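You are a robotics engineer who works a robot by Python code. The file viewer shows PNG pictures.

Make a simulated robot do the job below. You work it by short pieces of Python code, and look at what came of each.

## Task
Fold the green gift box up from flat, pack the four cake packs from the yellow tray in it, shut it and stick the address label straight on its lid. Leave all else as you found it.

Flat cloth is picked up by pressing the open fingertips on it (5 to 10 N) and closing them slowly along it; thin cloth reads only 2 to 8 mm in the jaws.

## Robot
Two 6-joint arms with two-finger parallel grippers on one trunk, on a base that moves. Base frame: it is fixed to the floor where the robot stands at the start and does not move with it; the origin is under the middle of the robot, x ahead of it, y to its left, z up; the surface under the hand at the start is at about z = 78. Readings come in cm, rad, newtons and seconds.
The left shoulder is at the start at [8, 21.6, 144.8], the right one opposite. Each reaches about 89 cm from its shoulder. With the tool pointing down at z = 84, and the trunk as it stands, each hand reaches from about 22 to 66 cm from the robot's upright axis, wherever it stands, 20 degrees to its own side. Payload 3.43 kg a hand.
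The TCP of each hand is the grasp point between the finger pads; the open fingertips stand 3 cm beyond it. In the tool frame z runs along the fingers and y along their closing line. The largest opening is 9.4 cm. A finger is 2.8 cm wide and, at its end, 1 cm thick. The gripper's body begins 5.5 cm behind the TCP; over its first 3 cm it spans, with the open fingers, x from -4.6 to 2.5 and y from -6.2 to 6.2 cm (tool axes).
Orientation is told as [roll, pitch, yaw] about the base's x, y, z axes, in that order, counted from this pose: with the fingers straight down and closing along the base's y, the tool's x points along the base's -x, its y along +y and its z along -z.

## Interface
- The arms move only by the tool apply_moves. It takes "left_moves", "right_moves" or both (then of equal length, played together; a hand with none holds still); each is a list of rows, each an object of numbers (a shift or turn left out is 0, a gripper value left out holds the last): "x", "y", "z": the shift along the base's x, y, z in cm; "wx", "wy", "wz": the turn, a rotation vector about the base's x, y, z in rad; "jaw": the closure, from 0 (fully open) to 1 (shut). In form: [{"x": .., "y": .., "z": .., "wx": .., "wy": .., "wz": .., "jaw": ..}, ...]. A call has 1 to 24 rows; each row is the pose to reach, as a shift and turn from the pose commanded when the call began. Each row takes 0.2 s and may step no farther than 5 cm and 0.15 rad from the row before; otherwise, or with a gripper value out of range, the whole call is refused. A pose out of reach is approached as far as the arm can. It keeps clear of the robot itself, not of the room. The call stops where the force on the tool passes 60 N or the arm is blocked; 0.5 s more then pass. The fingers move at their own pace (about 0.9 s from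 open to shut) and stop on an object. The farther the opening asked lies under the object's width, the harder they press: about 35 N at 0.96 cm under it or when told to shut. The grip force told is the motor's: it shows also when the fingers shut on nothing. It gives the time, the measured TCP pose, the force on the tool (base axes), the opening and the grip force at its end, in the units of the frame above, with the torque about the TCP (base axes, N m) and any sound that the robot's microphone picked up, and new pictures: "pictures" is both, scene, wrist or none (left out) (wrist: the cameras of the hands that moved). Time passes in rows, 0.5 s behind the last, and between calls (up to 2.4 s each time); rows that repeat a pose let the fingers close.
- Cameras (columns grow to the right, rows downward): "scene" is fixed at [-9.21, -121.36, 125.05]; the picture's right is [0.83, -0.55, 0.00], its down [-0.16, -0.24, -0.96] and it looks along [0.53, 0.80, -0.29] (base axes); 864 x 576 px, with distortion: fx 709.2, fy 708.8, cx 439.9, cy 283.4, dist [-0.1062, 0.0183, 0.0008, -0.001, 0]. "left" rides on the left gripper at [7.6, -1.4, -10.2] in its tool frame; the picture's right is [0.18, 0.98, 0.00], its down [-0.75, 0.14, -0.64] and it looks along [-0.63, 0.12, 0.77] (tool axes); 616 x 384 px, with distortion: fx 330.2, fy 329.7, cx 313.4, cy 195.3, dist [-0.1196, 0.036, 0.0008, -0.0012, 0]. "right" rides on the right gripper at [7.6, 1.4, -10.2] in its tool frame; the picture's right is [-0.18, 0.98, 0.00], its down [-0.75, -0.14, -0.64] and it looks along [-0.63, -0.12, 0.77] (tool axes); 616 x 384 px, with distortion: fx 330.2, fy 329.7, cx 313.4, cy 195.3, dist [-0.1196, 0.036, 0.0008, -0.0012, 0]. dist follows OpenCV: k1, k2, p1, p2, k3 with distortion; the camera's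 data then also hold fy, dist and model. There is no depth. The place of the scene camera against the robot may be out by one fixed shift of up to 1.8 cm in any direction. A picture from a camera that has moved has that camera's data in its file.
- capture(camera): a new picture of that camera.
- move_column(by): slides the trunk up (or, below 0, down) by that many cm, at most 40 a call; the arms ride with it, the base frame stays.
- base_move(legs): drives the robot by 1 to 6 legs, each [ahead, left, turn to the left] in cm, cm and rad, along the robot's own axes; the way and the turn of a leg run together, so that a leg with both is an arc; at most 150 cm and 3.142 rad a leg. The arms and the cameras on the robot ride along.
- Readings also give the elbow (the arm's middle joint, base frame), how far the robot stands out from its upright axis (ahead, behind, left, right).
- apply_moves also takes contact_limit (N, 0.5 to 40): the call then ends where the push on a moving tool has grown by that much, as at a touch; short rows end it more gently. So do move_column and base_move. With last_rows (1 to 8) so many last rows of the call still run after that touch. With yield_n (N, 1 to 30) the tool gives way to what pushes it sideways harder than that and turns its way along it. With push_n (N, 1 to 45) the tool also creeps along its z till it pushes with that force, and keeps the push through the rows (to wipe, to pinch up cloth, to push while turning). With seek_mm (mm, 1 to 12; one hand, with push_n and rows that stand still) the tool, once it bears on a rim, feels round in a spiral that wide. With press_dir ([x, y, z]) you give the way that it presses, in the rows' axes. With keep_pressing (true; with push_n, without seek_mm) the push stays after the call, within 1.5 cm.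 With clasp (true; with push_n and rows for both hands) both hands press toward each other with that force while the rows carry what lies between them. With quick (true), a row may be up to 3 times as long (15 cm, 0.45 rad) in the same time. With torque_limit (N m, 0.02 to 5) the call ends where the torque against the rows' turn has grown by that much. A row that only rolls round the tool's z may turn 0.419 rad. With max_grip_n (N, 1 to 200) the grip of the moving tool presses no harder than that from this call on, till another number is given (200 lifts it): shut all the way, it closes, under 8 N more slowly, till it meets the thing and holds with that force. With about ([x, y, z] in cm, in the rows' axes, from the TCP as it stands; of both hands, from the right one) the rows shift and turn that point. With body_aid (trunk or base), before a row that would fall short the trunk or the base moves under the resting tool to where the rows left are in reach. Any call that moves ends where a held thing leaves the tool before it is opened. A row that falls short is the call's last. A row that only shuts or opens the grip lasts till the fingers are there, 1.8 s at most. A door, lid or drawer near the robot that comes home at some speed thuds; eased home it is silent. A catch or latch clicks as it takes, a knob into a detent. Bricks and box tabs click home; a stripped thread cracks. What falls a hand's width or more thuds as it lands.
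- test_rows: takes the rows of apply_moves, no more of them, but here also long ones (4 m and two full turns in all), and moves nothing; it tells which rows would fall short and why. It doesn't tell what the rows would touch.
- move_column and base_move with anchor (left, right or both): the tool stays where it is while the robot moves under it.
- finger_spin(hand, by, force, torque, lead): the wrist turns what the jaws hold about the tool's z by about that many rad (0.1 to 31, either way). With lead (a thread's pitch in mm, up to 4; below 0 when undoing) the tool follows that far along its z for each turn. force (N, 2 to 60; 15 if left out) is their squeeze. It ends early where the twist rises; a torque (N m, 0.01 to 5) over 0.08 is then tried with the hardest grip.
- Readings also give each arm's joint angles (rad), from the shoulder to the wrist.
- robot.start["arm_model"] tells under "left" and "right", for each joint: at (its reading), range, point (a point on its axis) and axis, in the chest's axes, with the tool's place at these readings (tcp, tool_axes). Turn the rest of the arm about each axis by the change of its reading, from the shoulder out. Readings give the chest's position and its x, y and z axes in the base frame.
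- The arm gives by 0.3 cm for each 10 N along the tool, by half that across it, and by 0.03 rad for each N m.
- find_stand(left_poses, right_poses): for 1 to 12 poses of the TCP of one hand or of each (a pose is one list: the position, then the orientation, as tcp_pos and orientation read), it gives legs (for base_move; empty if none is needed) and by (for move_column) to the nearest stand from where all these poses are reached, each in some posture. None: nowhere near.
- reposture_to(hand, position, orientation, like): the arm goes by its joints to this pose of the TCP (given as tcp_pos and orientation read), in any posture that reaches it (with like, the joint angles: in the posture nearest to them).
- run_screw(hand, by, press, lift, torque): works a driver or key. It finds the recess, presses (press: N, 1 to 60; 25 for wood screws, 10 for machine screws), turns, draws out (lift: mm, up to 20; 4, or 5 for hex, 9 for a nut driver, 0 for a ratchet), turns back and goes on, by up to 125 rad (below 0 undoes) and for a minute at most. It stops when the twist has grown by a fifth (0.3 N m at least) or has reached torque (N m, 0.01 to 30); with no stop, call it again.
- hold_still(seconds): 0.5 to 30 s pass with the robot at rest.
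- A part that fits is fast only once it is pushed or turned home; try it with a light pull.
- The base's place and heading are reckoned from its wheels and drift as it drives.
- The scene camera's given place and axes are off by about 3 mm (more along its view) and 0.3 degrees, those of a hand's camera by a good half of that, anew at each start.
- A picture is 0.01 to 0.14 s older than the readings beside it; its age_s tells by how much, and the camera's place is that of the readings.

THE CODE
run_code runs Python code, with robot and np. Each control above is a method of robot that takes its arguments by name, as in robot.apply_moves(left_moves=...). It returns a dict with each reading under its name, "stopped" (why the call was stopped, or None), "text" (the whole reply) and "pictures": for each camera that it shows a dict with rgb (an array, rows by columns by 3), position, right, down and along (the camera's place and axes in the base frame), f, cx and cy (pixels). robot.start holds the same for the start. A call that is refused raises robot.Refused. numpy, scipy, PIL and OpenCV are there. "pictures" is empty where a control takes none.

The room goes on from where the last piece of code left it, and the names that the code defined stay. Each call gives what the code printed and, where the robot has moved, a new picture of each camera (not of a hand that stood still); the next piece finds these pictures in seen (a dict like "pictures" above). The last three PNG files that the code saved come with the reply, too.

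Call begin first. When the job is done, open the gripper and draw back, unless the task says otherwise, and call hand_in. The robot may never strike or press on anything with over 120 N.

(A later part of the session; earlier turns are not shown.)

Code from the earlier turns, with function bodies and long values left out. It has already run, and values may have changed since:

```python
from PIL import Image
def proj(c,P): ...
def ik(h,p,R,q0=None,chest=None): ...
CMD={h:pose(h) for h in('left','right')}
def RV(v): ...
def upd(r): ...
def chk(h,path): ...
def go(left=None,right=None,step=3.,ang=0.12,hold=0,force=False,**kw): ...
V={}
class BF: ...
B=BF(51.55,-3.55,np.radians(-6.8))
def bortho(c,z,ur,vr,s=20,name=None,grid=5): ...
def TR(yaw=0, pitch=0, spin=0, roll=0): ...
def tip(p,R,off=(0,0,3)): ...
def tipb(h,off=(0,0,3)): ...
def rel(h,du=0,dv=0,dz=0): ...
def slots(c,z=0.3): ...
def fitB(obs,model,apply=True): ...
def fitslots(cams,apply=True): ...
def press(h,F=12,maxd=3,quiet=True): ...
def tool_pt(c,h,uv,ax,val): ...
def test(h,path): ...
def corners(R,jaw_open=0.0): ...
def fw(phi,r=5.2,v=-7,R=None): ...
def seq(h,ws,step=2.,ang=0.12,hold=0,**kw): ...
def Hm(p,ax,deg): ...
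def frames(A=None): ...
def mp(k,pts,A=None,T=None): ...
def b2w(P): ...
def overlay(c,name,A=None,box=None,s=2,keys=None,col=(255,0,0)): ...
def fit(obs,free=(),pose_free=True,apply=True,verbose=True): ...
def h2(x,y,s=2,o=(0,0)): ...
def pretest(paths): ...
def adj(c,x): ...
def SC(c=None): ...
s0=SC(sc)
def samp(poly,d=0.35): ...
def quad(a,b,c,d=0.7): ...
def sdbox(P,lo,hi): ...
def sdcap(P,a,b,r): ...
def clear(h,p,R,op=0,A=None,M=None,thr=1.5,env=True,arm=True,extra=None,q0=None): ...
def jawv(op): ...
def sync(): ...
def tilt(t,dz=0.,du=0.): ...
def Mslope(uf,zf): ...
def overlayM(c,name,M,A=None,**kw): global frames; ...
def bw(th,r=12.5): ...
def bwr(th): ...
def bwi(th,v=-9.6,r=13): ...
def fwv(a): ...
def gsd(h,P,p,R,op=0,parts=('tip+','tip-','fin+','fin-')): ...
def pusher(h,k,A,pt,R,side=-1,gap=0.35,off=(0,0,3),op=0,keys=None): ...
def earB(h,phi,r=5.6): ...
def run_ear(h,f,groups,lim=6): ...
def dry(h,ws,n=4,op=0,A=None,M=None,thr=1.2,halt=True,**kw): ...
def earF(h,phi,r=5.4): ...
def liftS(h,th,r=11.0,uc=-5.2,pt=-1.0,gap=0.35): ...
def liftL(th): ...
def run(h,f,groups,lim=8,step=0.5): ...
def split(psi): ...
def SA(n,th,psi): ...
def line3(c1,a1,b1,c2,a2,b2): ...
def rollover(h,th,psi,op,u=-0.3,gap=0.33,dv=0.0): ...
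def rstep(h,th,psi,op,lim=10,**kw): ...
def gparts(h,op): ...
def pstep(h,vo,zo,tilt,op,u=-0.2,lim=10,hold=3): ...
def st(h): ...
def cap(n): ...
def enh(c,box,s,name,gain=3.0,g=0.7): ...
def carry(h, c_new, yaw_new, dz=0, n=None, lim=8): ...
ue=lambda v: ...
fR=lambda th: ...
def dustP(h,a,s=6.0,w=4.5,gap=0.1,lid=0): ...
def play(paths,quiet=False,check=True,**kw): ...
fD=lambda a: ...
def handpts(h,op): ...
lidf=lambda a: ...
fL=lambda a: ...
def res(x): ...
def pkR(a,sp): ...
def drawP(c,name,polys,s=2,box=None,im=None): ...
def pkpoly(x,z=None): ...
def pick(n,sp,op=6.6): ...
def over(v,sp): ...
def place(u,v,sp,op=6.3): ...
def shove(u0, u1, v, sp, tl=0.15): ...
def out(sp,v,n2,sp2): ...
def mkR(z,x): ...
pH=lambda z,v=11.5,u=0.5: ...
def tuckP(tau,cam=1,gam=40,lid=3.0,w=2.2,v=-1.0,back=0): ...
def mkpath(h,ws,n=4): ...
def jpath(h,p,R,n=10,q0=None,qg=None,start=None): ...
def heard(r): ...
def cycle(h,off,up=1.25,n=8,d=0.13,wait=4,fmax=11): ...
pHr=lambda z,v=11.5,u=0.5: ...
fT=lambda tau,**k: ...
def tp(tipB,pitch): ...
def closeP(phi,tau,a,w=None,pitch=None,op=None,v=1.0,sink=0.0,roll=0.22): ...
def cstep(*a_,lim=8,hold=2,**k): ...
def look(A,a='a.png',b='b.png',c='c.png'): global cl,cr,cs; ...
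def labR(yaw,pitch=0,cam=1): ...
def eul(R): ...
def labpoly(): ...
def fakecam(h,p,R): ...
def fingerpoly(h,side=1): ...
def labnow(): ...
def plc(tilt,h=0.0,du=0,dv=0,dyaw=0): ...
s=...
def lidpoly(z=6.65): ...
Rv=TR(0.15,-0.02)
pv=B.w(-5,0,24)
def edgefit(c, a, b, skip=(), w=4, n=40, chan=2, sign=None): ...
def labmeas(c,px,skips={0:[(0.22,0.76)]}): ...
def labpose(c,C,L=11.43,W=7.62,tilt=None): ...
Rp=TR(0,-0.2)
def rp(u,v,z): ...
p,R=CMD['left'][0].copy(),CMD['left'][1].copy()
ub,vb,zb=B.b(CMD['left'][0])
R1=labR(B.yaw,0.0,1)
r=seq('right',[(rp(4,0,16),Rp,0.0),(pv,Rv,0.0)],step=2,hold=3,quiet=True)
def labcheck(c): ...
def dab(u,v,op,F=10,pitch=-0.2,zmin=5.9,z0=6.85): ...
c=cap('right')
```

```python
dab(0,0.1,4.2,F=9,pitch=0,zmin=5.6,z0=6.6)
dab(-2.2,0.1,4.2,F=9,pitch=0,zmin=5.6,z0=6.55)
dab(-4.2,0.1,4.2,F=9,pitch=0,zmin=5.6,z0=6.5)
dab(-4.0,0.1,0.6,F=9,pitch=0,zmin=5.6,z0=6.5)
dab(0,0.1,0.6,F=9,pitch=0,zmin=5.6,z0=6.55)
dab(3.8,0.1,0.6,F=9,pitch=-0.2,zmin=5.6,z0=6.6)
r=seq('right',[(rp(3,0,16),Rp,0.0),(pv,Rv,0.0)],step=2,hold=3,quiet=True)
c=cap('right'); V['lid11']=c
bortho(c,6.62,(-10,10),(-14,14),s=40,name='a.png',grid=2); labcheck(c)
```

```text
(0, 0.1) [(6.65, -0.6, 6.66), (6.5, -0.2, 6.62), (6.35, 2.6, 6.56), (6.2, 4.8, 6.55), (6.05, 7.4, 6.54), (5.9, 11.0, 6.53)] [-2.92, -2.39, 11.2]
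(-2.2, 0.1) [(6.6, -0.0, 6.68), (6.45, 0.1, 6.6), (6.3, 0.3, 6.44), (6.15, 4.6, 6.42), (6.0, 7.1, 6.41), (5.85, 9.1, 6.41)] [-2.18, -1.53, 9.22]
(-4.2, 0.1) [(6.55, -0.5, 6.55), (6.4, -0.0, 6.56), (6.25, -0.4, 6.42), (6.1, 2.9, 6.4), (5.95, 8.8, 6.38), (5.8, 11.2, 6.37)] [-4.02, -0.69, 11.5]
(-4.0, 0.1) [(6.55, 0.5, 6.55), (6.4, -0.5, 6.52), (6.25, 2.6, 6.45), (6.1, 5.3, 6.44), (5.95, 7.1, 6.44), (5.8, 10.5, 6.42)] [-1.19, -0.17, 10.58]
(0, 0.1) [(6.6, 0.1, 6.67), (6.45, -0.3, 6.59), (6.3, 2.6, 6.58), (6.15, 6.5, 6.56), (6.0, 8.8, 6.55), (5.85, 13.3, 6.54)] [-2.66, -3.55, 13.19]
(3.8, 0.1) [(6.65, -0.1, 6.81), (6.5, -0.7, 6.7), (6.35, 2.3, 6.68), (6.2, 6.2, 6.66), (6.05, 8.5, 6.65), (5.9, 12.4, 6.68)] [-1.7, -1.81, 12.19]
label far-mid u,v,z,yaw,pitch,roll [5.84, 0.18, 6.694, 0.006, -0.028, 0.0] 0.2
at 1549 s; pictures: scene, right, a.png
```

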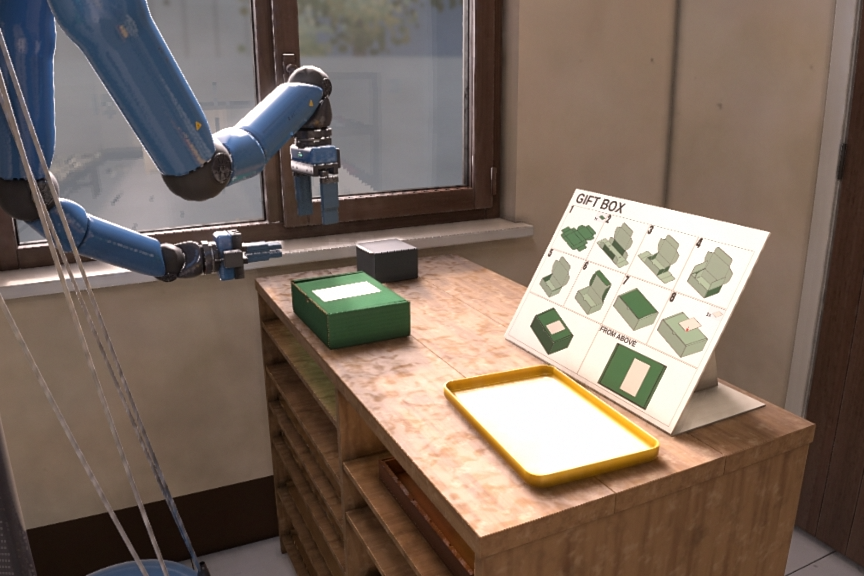

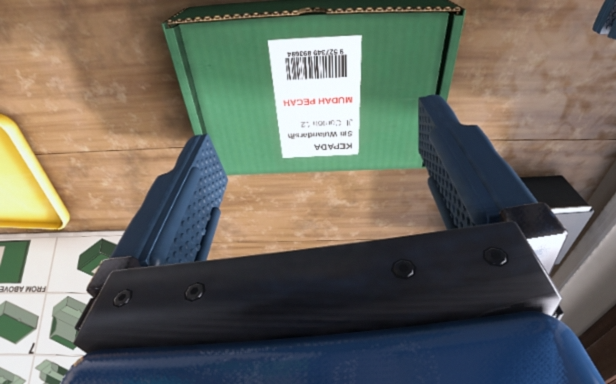

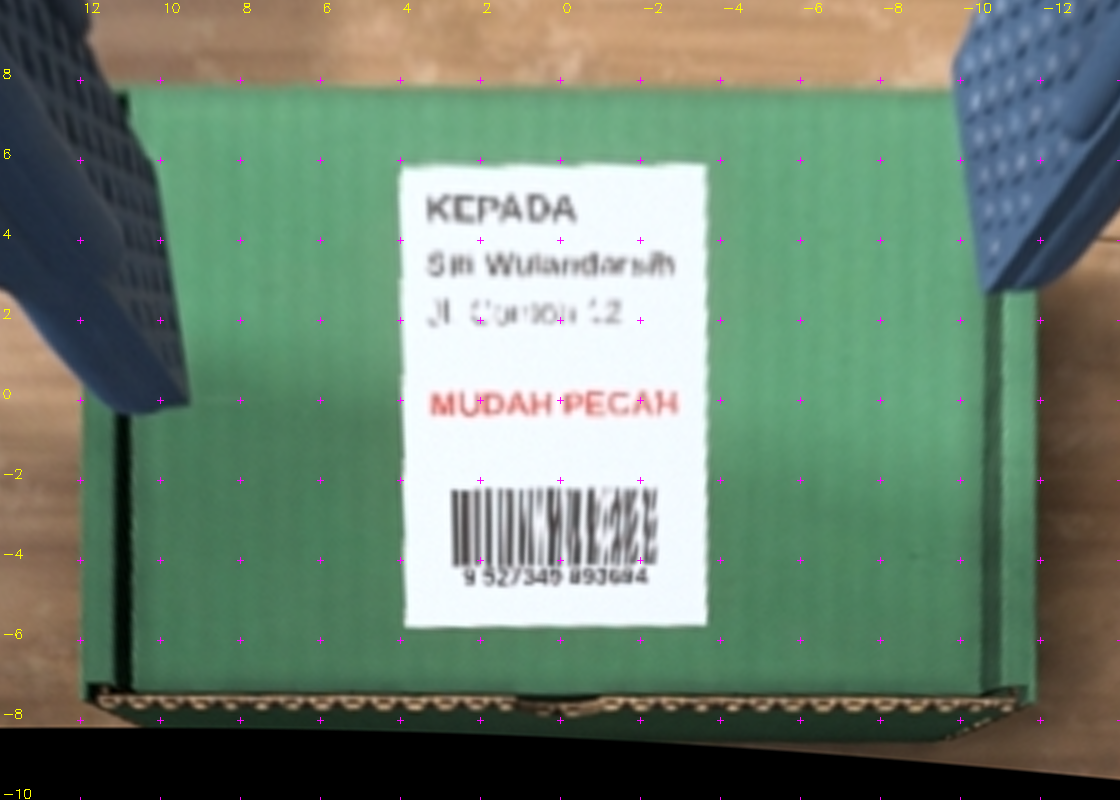

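```python
Rz=TR(0,0); Pz=lambda u,z: tip(B.w(u,0.1,z),Rz)
seq('right',[(Pz(-1,8.5),Rz,jawv(4.2))],step=2,hold=4,quiet=True)
go(right=(Pz(-1,6.45),Rz),step=0.3,hold=2,quiet=True); st('right')
V['drag0']=cap('right')
r=go(right=(Pz(-1,6.45),Rz),hold=6,quiet=True,push_n=2); st('right'); sync()
p0=CMD['right'][0].copy()
r=go(right=(p0+B.R[:,0]*0.8,Rz),step=0.08,hold=1,quiet=True,push_n=2); st('right'); print(r['stopped'],r['right_contact_force']); sync()
V['drag1']=cap('right')
r=go(right=(CMD['right'][0]+[0,0,2],Rz),step=0.3,quiet=True)
r=seq('right',[(rp(1,0,16),Rp,0.0),(pv,Rv,0.0)],step=2,hold=3,quiet=True)
c=cap('right'); V['lid12']=c
bortho(c,6.62,(-10,10),(-14,14),s=40,name='a.png',grid=2)
```

```text
op 4.17 g 0.0 F [-0.24  0.02  0.12] M [0.03 0.03 0.  ] hold [ 0.33  0.16 -0.31] out [-1.14 -2.09  6.59] 
op 4.17 g 0.0 F [-0.55 -0.49  1.72] M [-0.06 -0.03 -0.04] hold [0.15 0.03 0.18] out [-1.14 -2.03  6.48] 
op 4.17 g 0.1 F [-0.67 -0.28 -0.1 ] M [-0.01 -0.02 -0.02] hold [-0.2  -0.02  0.  ] out [-0.41 -2.07  6.64] 
None [-0.7, -0.2, -0.1]
at 1562 s; pictures: scene, a.png
```

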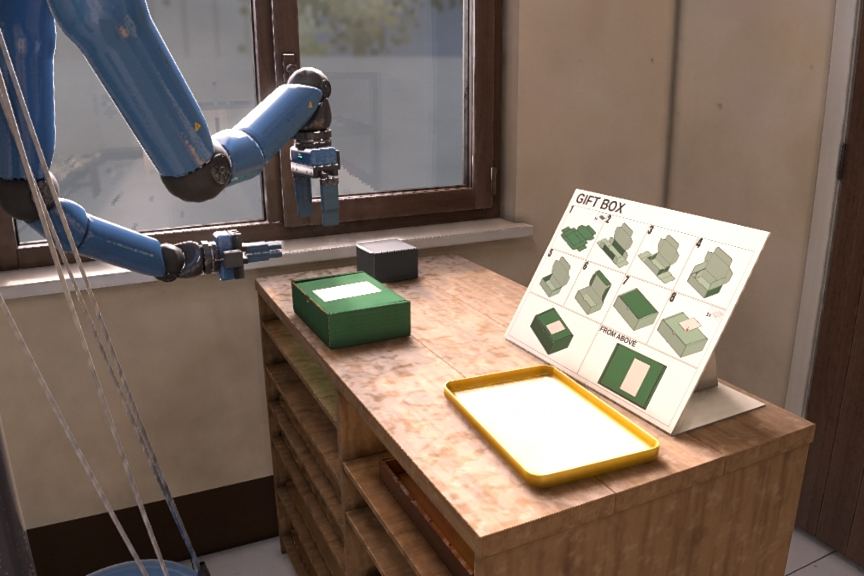

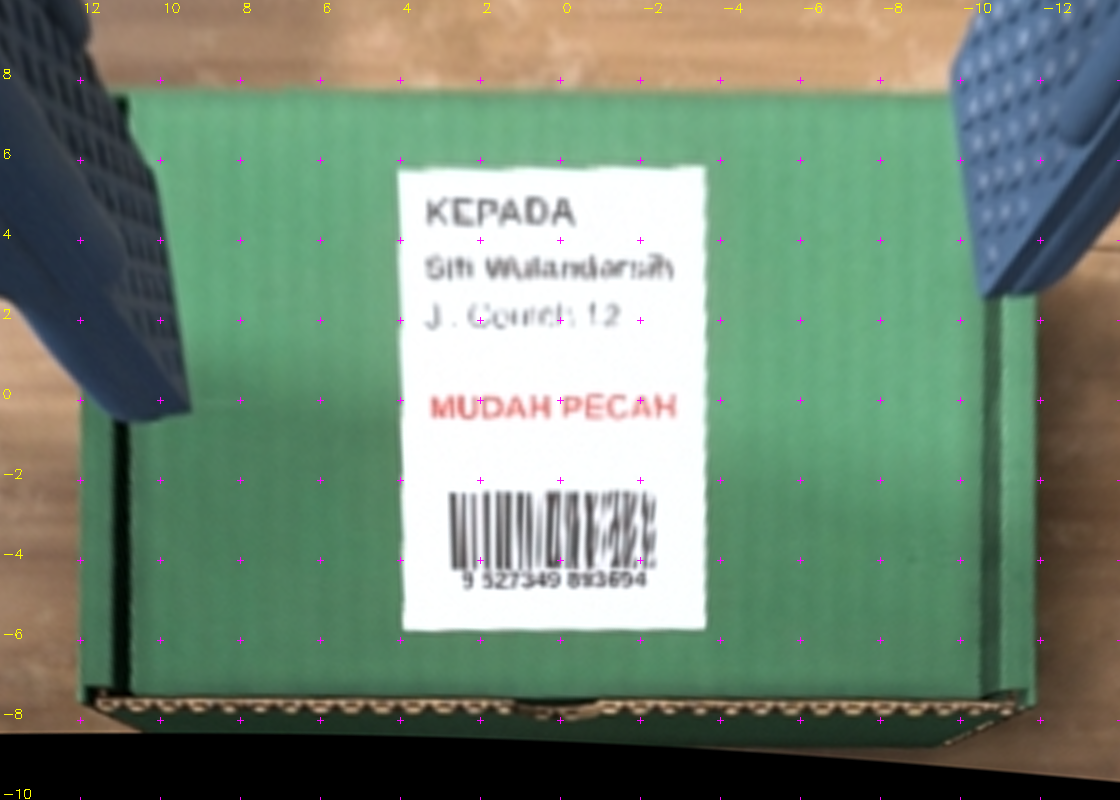

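```python
seq('right',[(Pz(-1,8.5),Rz,jawv(4.2))],step=2,hold=4,quiet=True)
go(right=(Pz(-1,6.5),Rz),step=0.3,hold=2,quiet=True)
z=6.5
while z>5.9:
    z-=0.1; r=go(right=(Pz(-1,z),Rz),hold=3,quiet=True); f=np.array(r.get('right_mean force',r['right_contact_force']))
    if f[2]>3.2: break
print(z,f); V['drag0']=cap('right')
for k in range(1,6):
    r=go(right=(Pz(-1+0.2*k,z+0.006*k),Rz),step=0.1,hold=3,quiet=True); print(k,r.get('right_mean force',r['right_contact_force']),np.round(tipb('right'),2))
V['drag1']=cap('right')
r=go(right=(CMD['right'][0]+[0,0,2],Rz),step=0.3,quiet=True)
r=seq('right',[(rp(1,0,16),Rp,0.0),(pv,Rv,0.0)],step=2,hold=3,quiet=True)
c=cap('right'); V['lid13']=c
bortho(c,6.62,(-10,10),(-14,14),s=40,name='a.png',grid=2)
```

```text
6.4 [-0.91 -0.25  5.27]
1 [-2.6, 0.31, 5.25] [-0.99  0.1   6.45]
2 [-2.56, 0.22, 5.57] [-0.74  0.15  6.51]
3 [-2.78, 0.58, 5.17] [-0.47  0.13  6.53]
4 [-2.62, 0.07, 5.26] [-0.07  0.16  6.55]
5 [-2.6, 0.73, 5.22] [-0.09  0.21  6.47]
at 1578 s; pictures: scene, a.png
```

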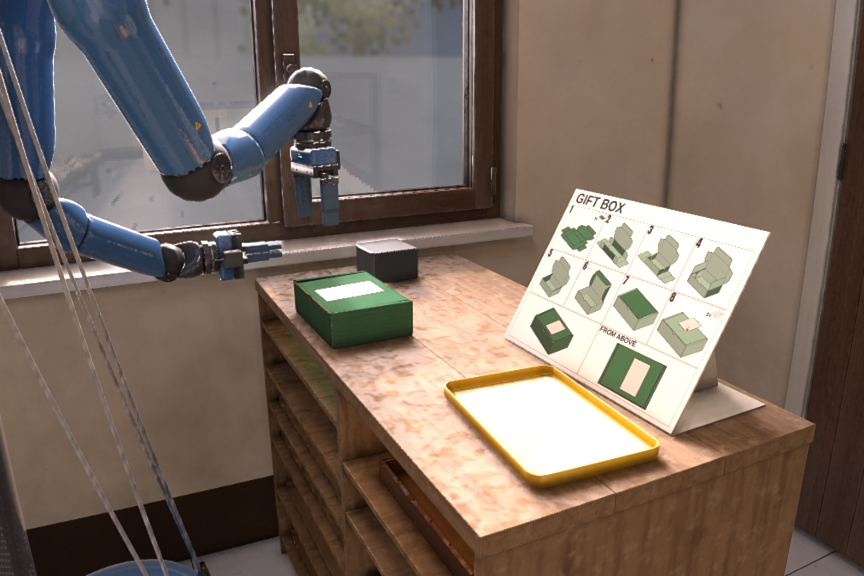

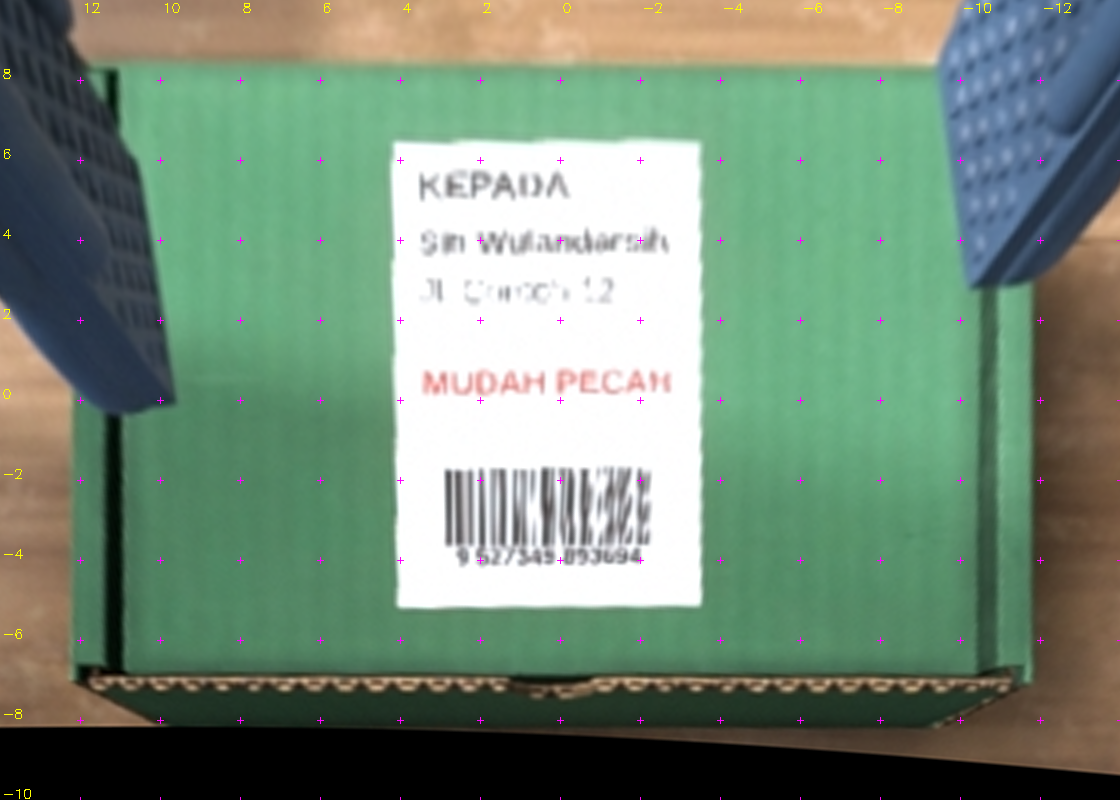

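```python
B.c=np.r_[B.w(0.62,0.18,0)[:2],B.c[2]]; B.yaw+=0.003; B.R=RV([0,0,B.yaw])
Rz=TR(0,0); Pz=lambda z: tip(B.w(0,4.1,z),Rz)
seq('right',[(Pz(8.5),Rz,jawv(4.6))],step=2,hold=4,quiet=True)
go(right=(Pz(6.6),Rz),step=0.3,hold=2,quiet=True)
z=6.6
while z>5.8:
    z-=0.1; r=go(right=(Pz(z),Rz),hold=3,quiet=True); f=np.array(r.get('right_mean force',r['right_contact_force']))
    if f[2]>7: break
print(z,f,r['right_moment']); V['sq0']=cap('right')
r=go(right=(Pz(z),Rz,jawv(4.0)),hold=5,quiet=True); st('right'); V['sq1']=cap('right')
r=go(right=(CMD['right'][0]+[0,0,2],Rz),step=0.3,quiet=True)
Rv=TR(0.15,-0.02); pv=B.w(-5.6,0,24)
r=seq('right',[(rp(1,0,16),Rp,0.0),(pv,Rv,0.0)],step=2,hold=3,quiet=True)
c=cap('right'); V['lid14']=c
Image.fromarray(np.vstack([bortho(V[k],6.6,(-3,9),(-13,13),s=40,grid=2) for k in('sq0','sq1')])).save('b.png')
bortho(c,6.62,(-10,10),(-14,14),s=40,name='a.png',grid=2); labcheck(c)
```

```text
6.300000000000001 [-1.59 -0.66  7.23] [-0.15, -0.03, -0.03]
op 4.03 g 1.1 F [-1.27 -2.31  7.5 ] M [-0.16 -0.09 -0.06] hold [-0.04 -0.08  0.04] out [0.14 1.94 6.57] 
label far-mid u,v,z,yaw,pitch,roll [5.754, 0.273, 6.79, 0.003, -0.027, 0.003] 0.13
at 1591 s; pictures: scene, b.png, a.png
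```

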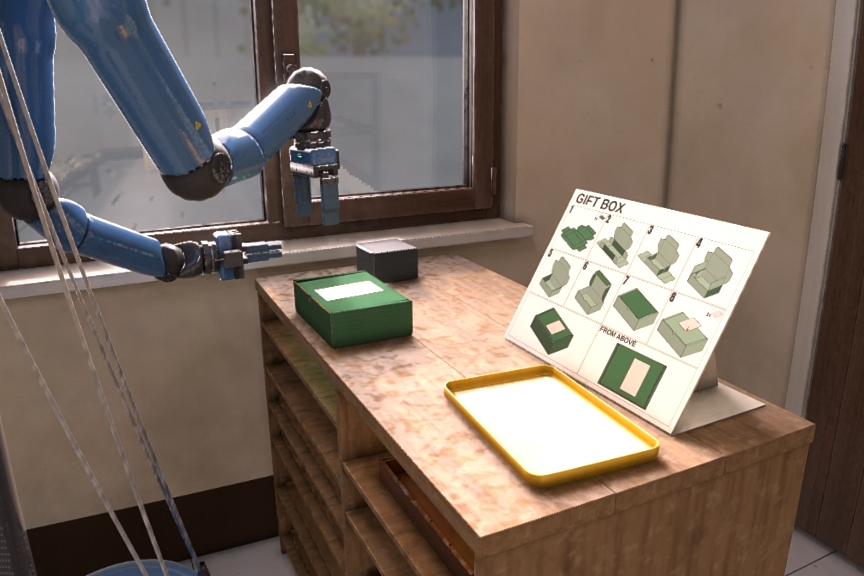

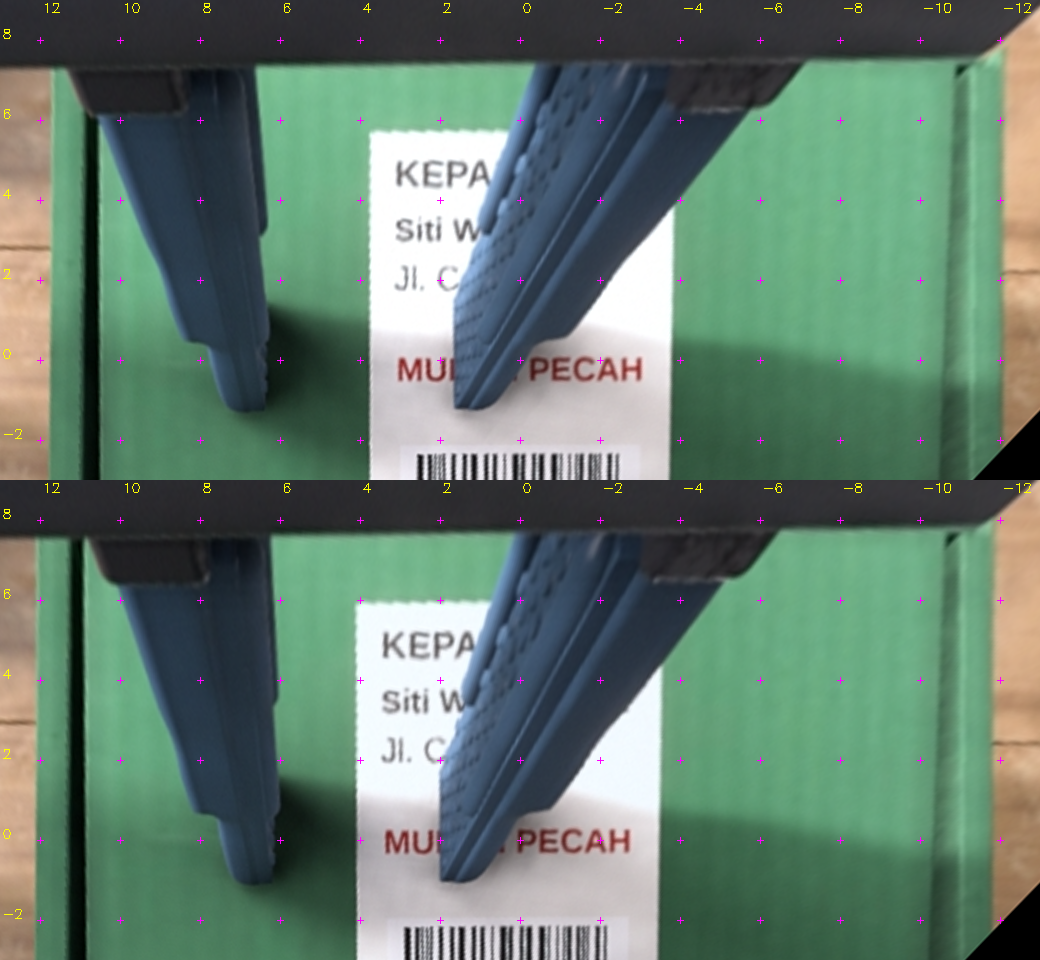

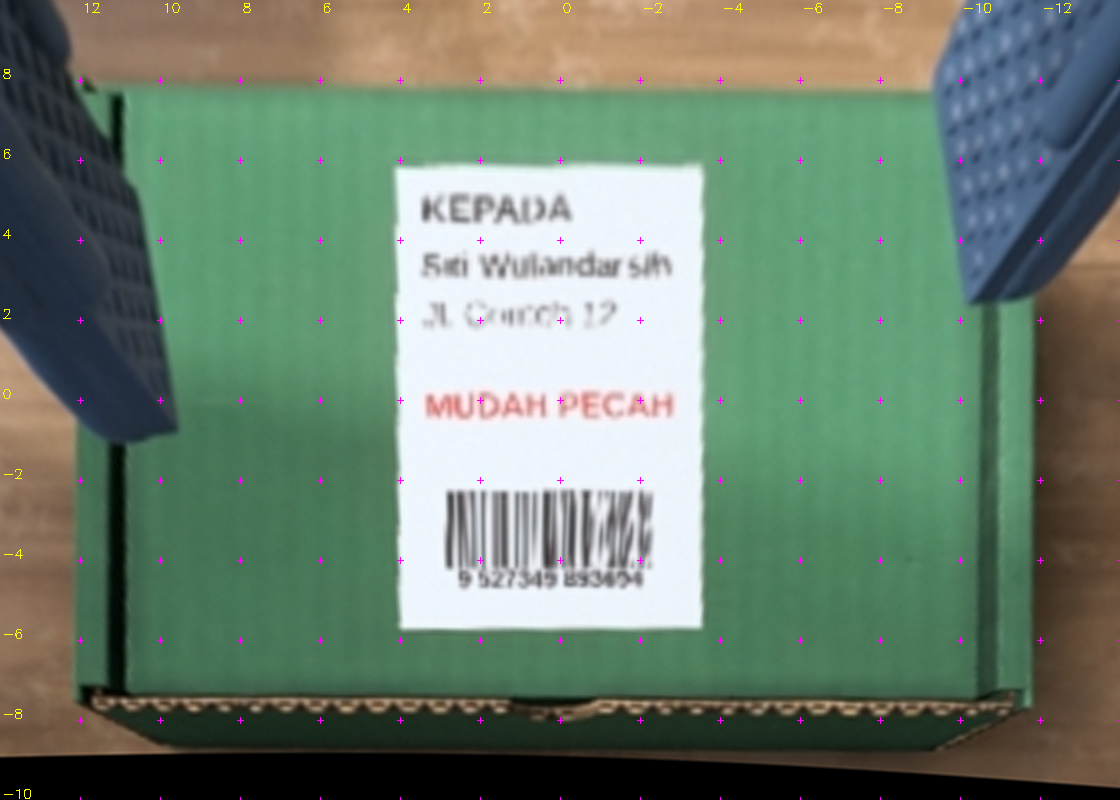

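```python
B.c=np.r_[B.w(0,0.14,0)[:2],B.c[2]]
Rz=TR(0,0,0,-0.016); Pz=lambda z: tip(B.w(0,4.1,z),Rz)
seq('right',[(Pz(8.5),Rz,jawv(4.6))],step=2,hold=4,quiet=True)
go(right=(Pz(6.6),Rz),step=0.3,hold=2,quiet=True)
z=6.6
while z>5.8:
    z-=0.1; r=go(right=(Pz(z),Rz),hold=3,quiet=True); f=np.array(r.get('right_mean force',r['right_contact_force']))
    if f[2]>8: break
print(z,f,r['right_moment']); V['sq0']=cap('right')
r=go(right=(Pz(z),Rz,jawv(4.0)),hold=5,quiet=True); st('right'); V['sq1']=cap('right')
r=go(right=(CMD['right'][0]+[0,0,2],Rz),step=0.3,quiet=True)
r=seq('right',[(rp(1,0,16),Rp,0.0),(pv,Rv,0.0)],step=2,hold=3,quiet=True)
c=cap('right'); V['lid15']=c
Image.fromarray(np.vstack([bortho(V[k],6.6,(-3,9),(-13,13),s=40,grid=2) for k in('sq0','sq1')])).save('b.png')
bortho(c,6.62,(-10,10),(-14,14),s=40,name='a.png',grid=2); labcheck(c)
```

```text
6.200000000000001 [-2.54 -2.3  10.2 ] [0.04, -0.09, 0.0]
op 3.96 g 0.9 F [-2.02 -0.67  9.37] M [ 0.05 -0.08  0.04] hold [ 0.43 -0.14 -0.05] out [0.16 2.3  6.52] 
label far-mid u,v,z,yaw,pitch,roll [5.71, 0.046, 6.646, 0.004, -0.026, 0.003] 0.2
at 1606 s; pictures: scene, b.png, a.png
```

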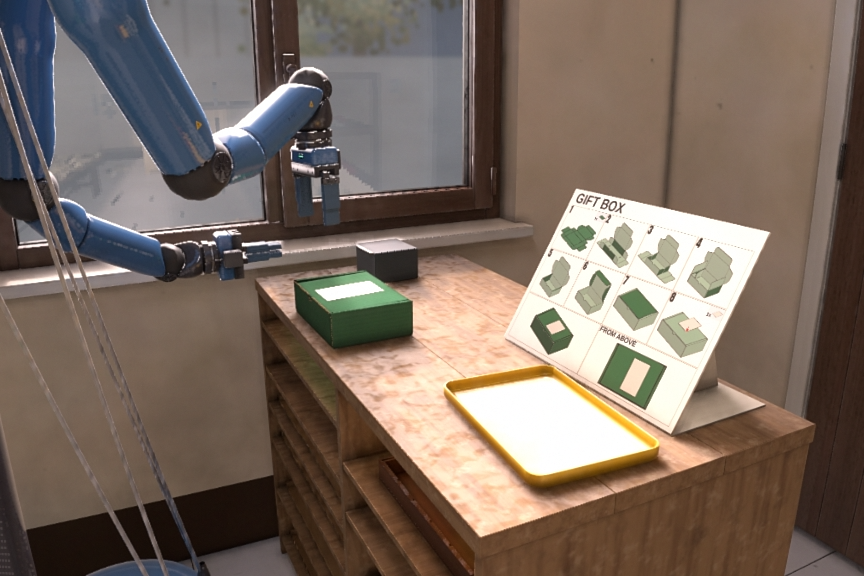

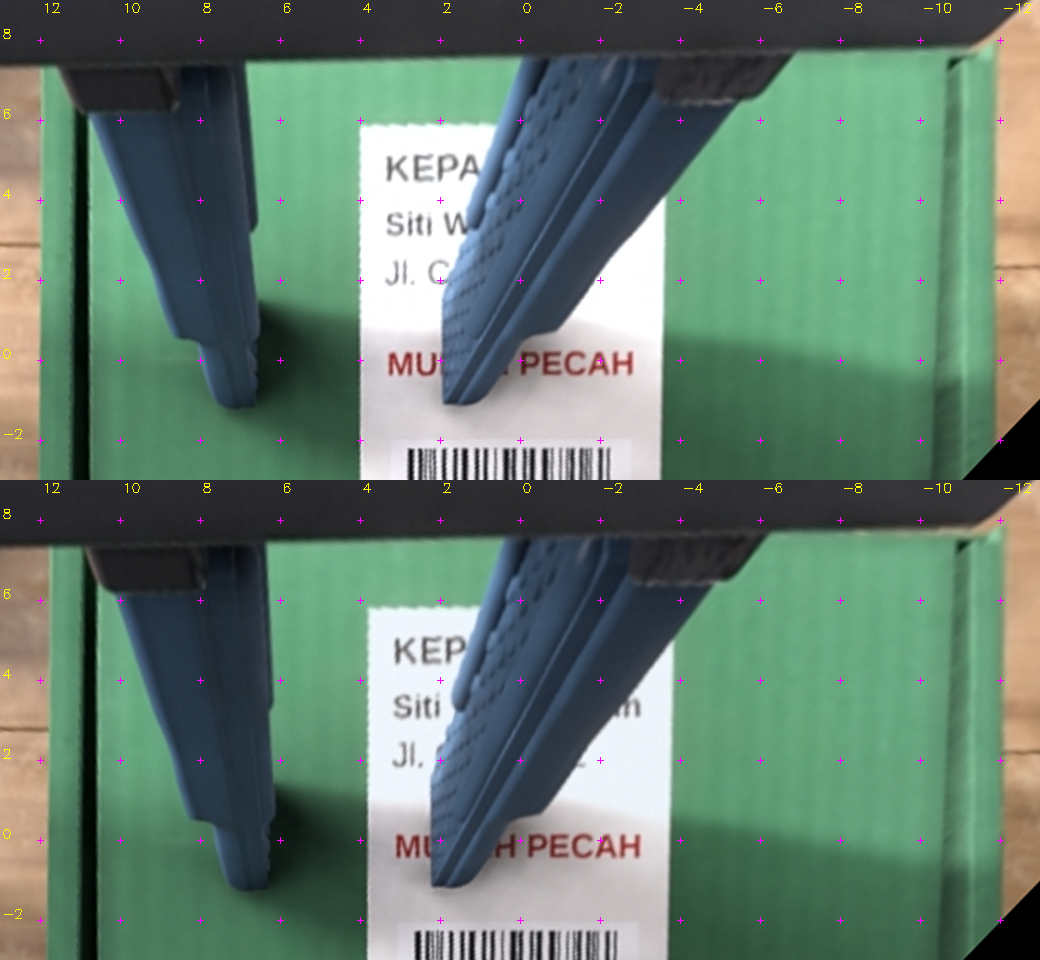

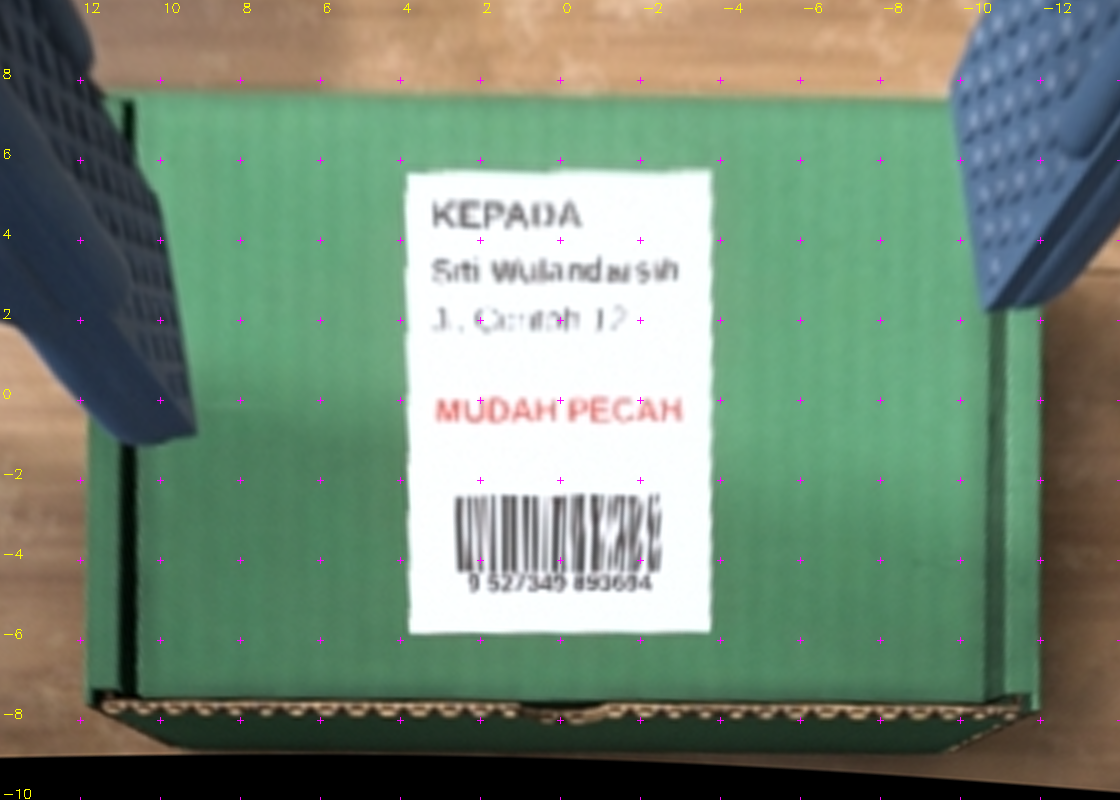

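```python
r=go(left=(CMD['left'][0]+[-2,0,5],CMD['left'][1],0.0),step=1.0,hold=4,quiet=True)
r=robot.move_column(by=6); print(r['stopped']); upd(robot.hold_still(seconds=0.7)); sync()
r=robot.hold_still(seconds=15); upd(r); heard(r)
c=cap('right'); V['final']=c
bortho(c,6.62,(-10,10),(-14,14),s=40,name='a.png',grid=2); labcheck(c)
r=go(right=(CMD['right'][0]+[-3,-14,0],TR(0,-0.3),0.0),step=2,hold=2,quiet=True); st('right'); st('left')
s=cap('scene')
Image.fromarray(s['rgb']).crop((250,215,470,365)).resize((1320,900),Image.LANCZOS).save('b.png')
s0=robot.start['pictures']['scene']['rgb']
Image.fromarray(np.vstack([s0[160:560,200:864],s['rgb'][160:560,200:864]])).save('c.png')
```

```text
Traceback (most recent call last):
  File "code225", line 1, in <module>
    r=go(left=(CMD['left'][0]+[-2,0,5],CMD['left'][1],0.0),step=1.0,hold=4,quiet=True)
  File "code4", line 57, in go
    return play(paths,**kw)
  File "code127", line 4, in play
    if check: pretest(paths)
              ~~~~~~~^^^^^^^
  File "code23", line 8, in pretest
    if 'short' in t: raise RuntimeError(t)
                     ^^^^^^^^^^^^^^^^^^^^^
RuntimeError: left hand would fall short: row 5, 6, 7, 8, 9, 10 (row 5: the arm would meet the robot's body; short by 0.4 cm and 0.0 rad; the last pose is in reach with the trunk moved by 5.0 cm; with body_aid the robot looks for a place from which the rows are in reach)
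at 1606 s; pictures: scene
```

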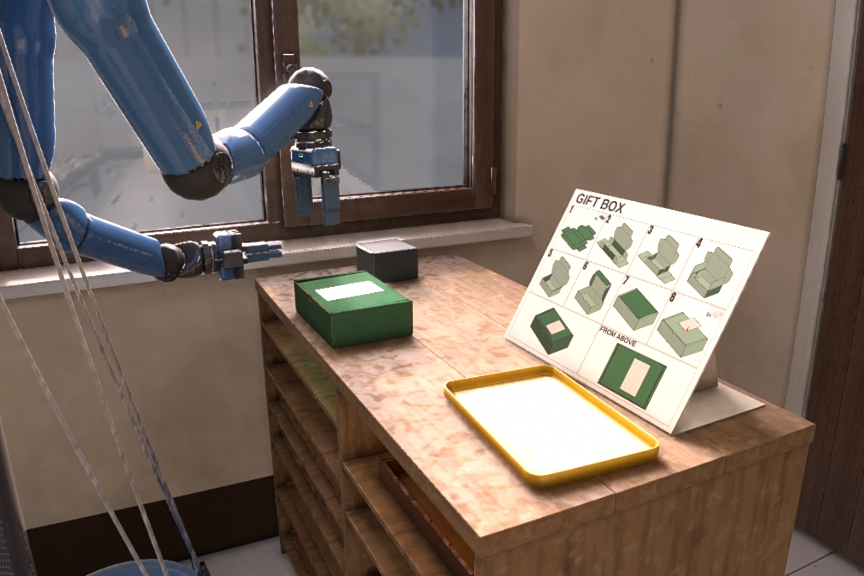

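```python
r=robot.move_column(by=6.5); print(r['stopped']); upd(robot.hold_still(seconds=0.7)); sync()
r=go(left=(CMD['left'][0],CMD['left'][1],0.0),hold=5,quiet=True)
r=robot.hold_still(seconds=15); upd(r); heard(r)
c=cap('right'); V['final']=c
bortho(c,6.62,(-10,10),(-14,14),s=40,name='a.png',grid=2); labcheck(c)
r=go(right=(CMD['right'][0]+[2,-14,0],TR(0,-0.3),0.0),step=2,hold=2,quiet=True); st('right'); st('left')
s=cap('scene')
Image.fromarray(s['rgb']).crop((250,215,470,365)).resize((1320,900),Image.LANCZOS).save('b.png')
s0=robot.start['pictures']['scene']['rgb']
Image.fromarray(np.vstack([s0[160:560,200:864],s['rgb'][160:560,200:864]])).save('c.png')
```

```text
None
label far-mid u,v,z,yaw,pitch,roll [5.714, 0.025, 6.786, 0.004, -0.027, -0.005] 0.13
op 9.39 g 0.0 F [ 0.1  -0.33  0.43] M [-0.03 -0.02 -0.04] hold [ 0.22 -0.05 -0.08] out [ -1.03 -18.74  27.4 ] 
op 9.35 g 0.1 F [ 0.22 -0.05 -0.08] M [0.03 0.03 0.  ] hold [ 0.1  -0.33  0.43] out [-7.42 21.76 22.07]
at 1627 s; pictures: scene, right, left, a.png, b.png, c.png
```

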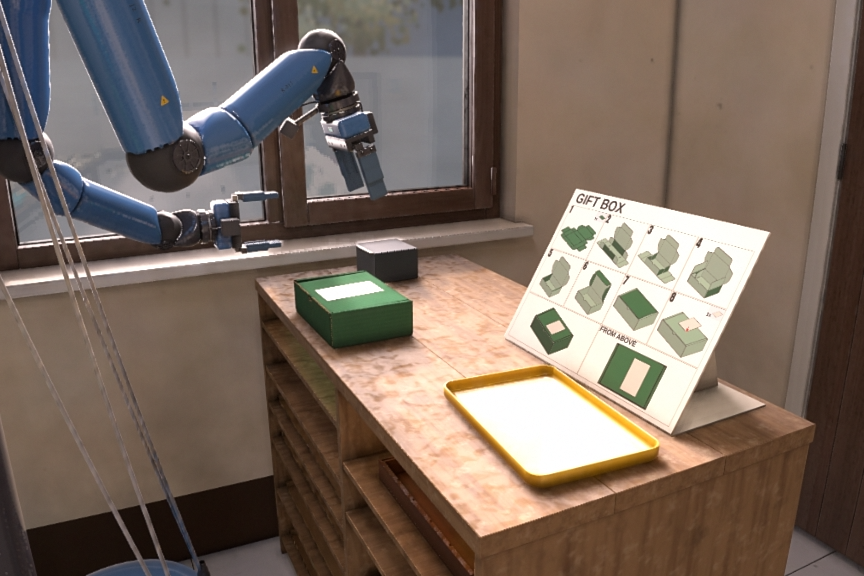

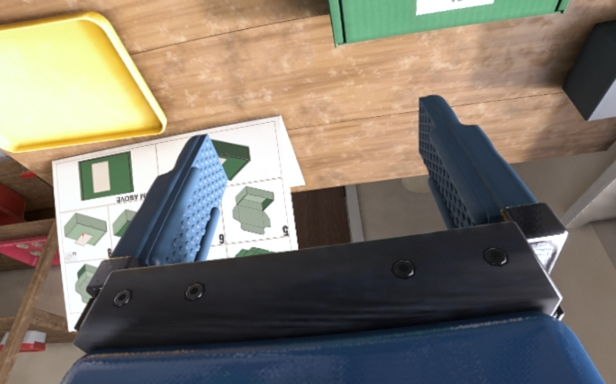

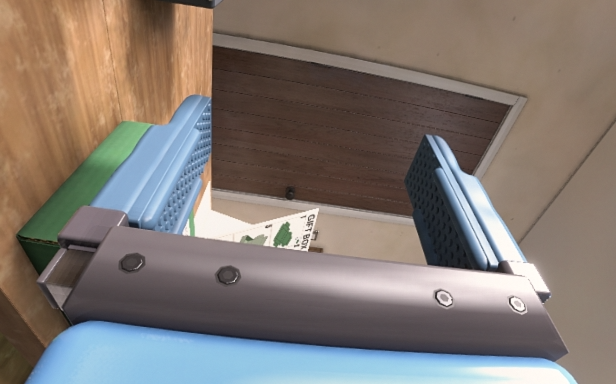

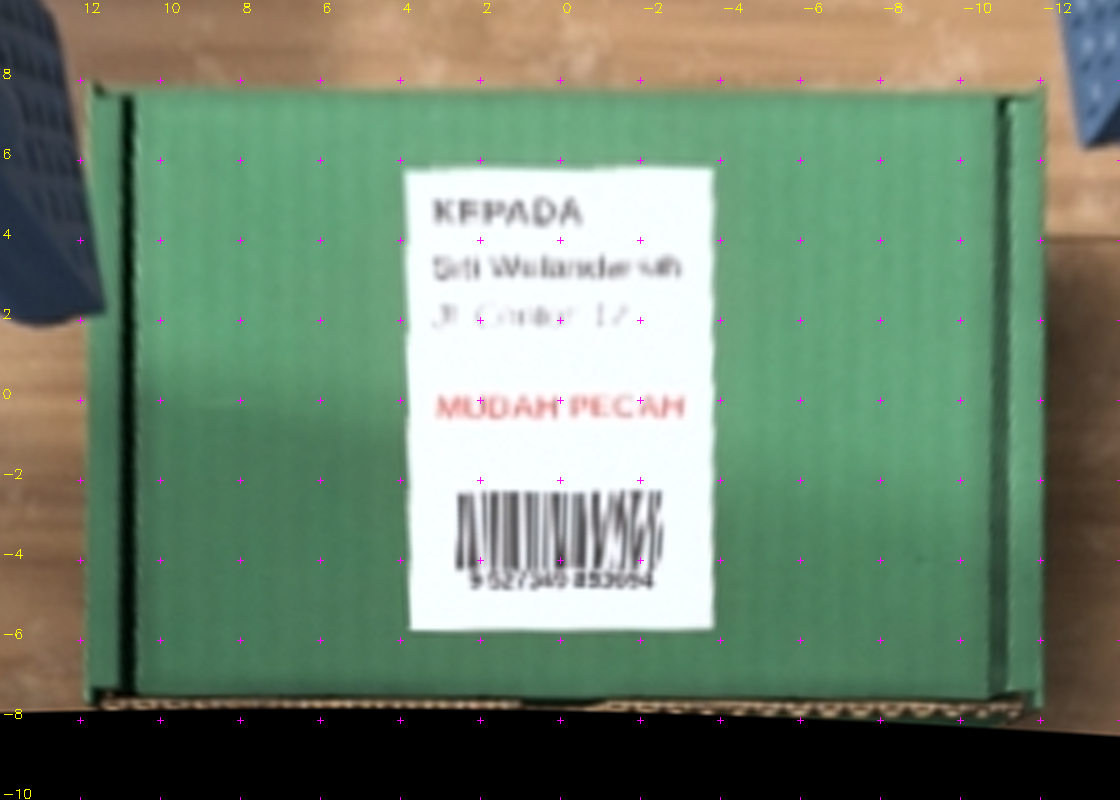

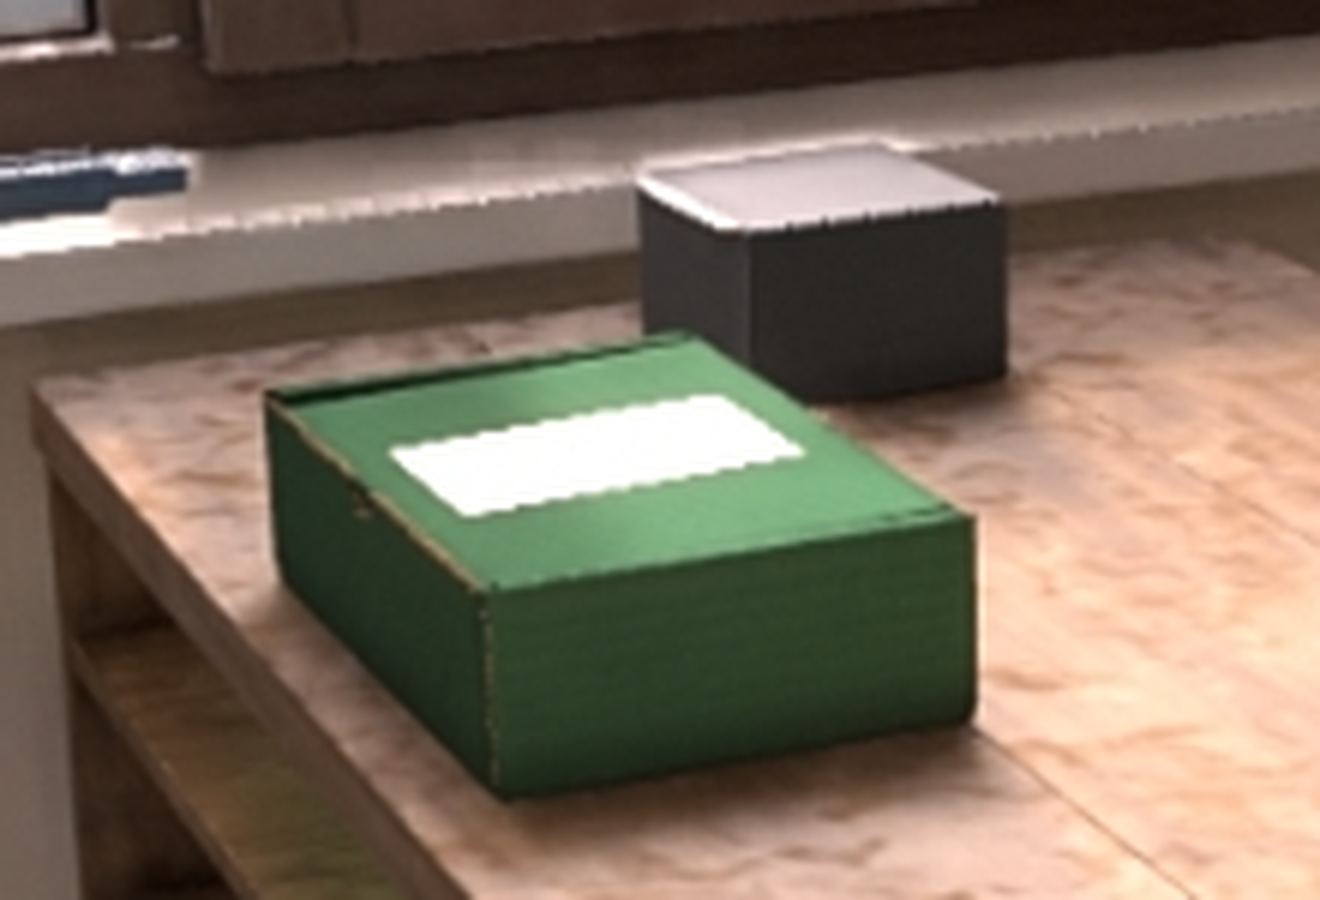

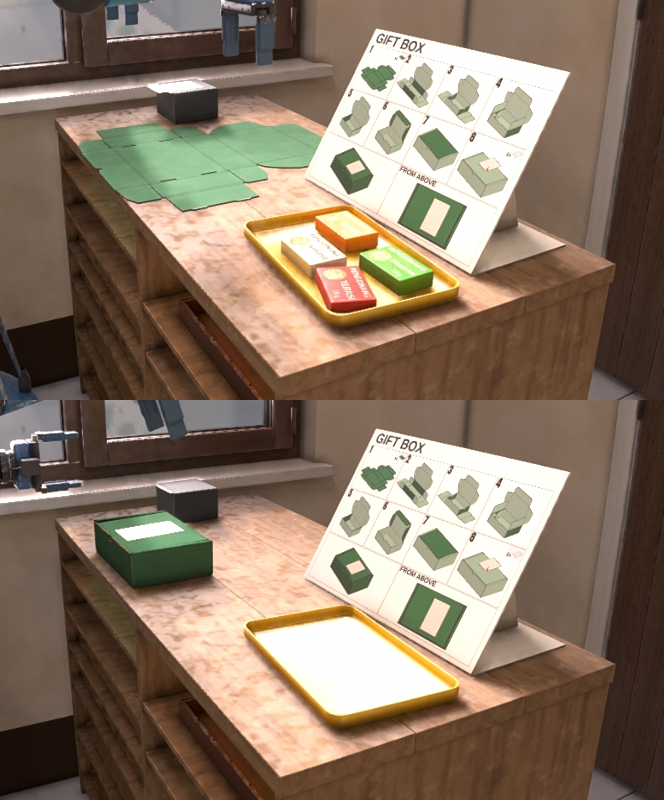

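Request:
hand_in()

```text
Handed in.
```

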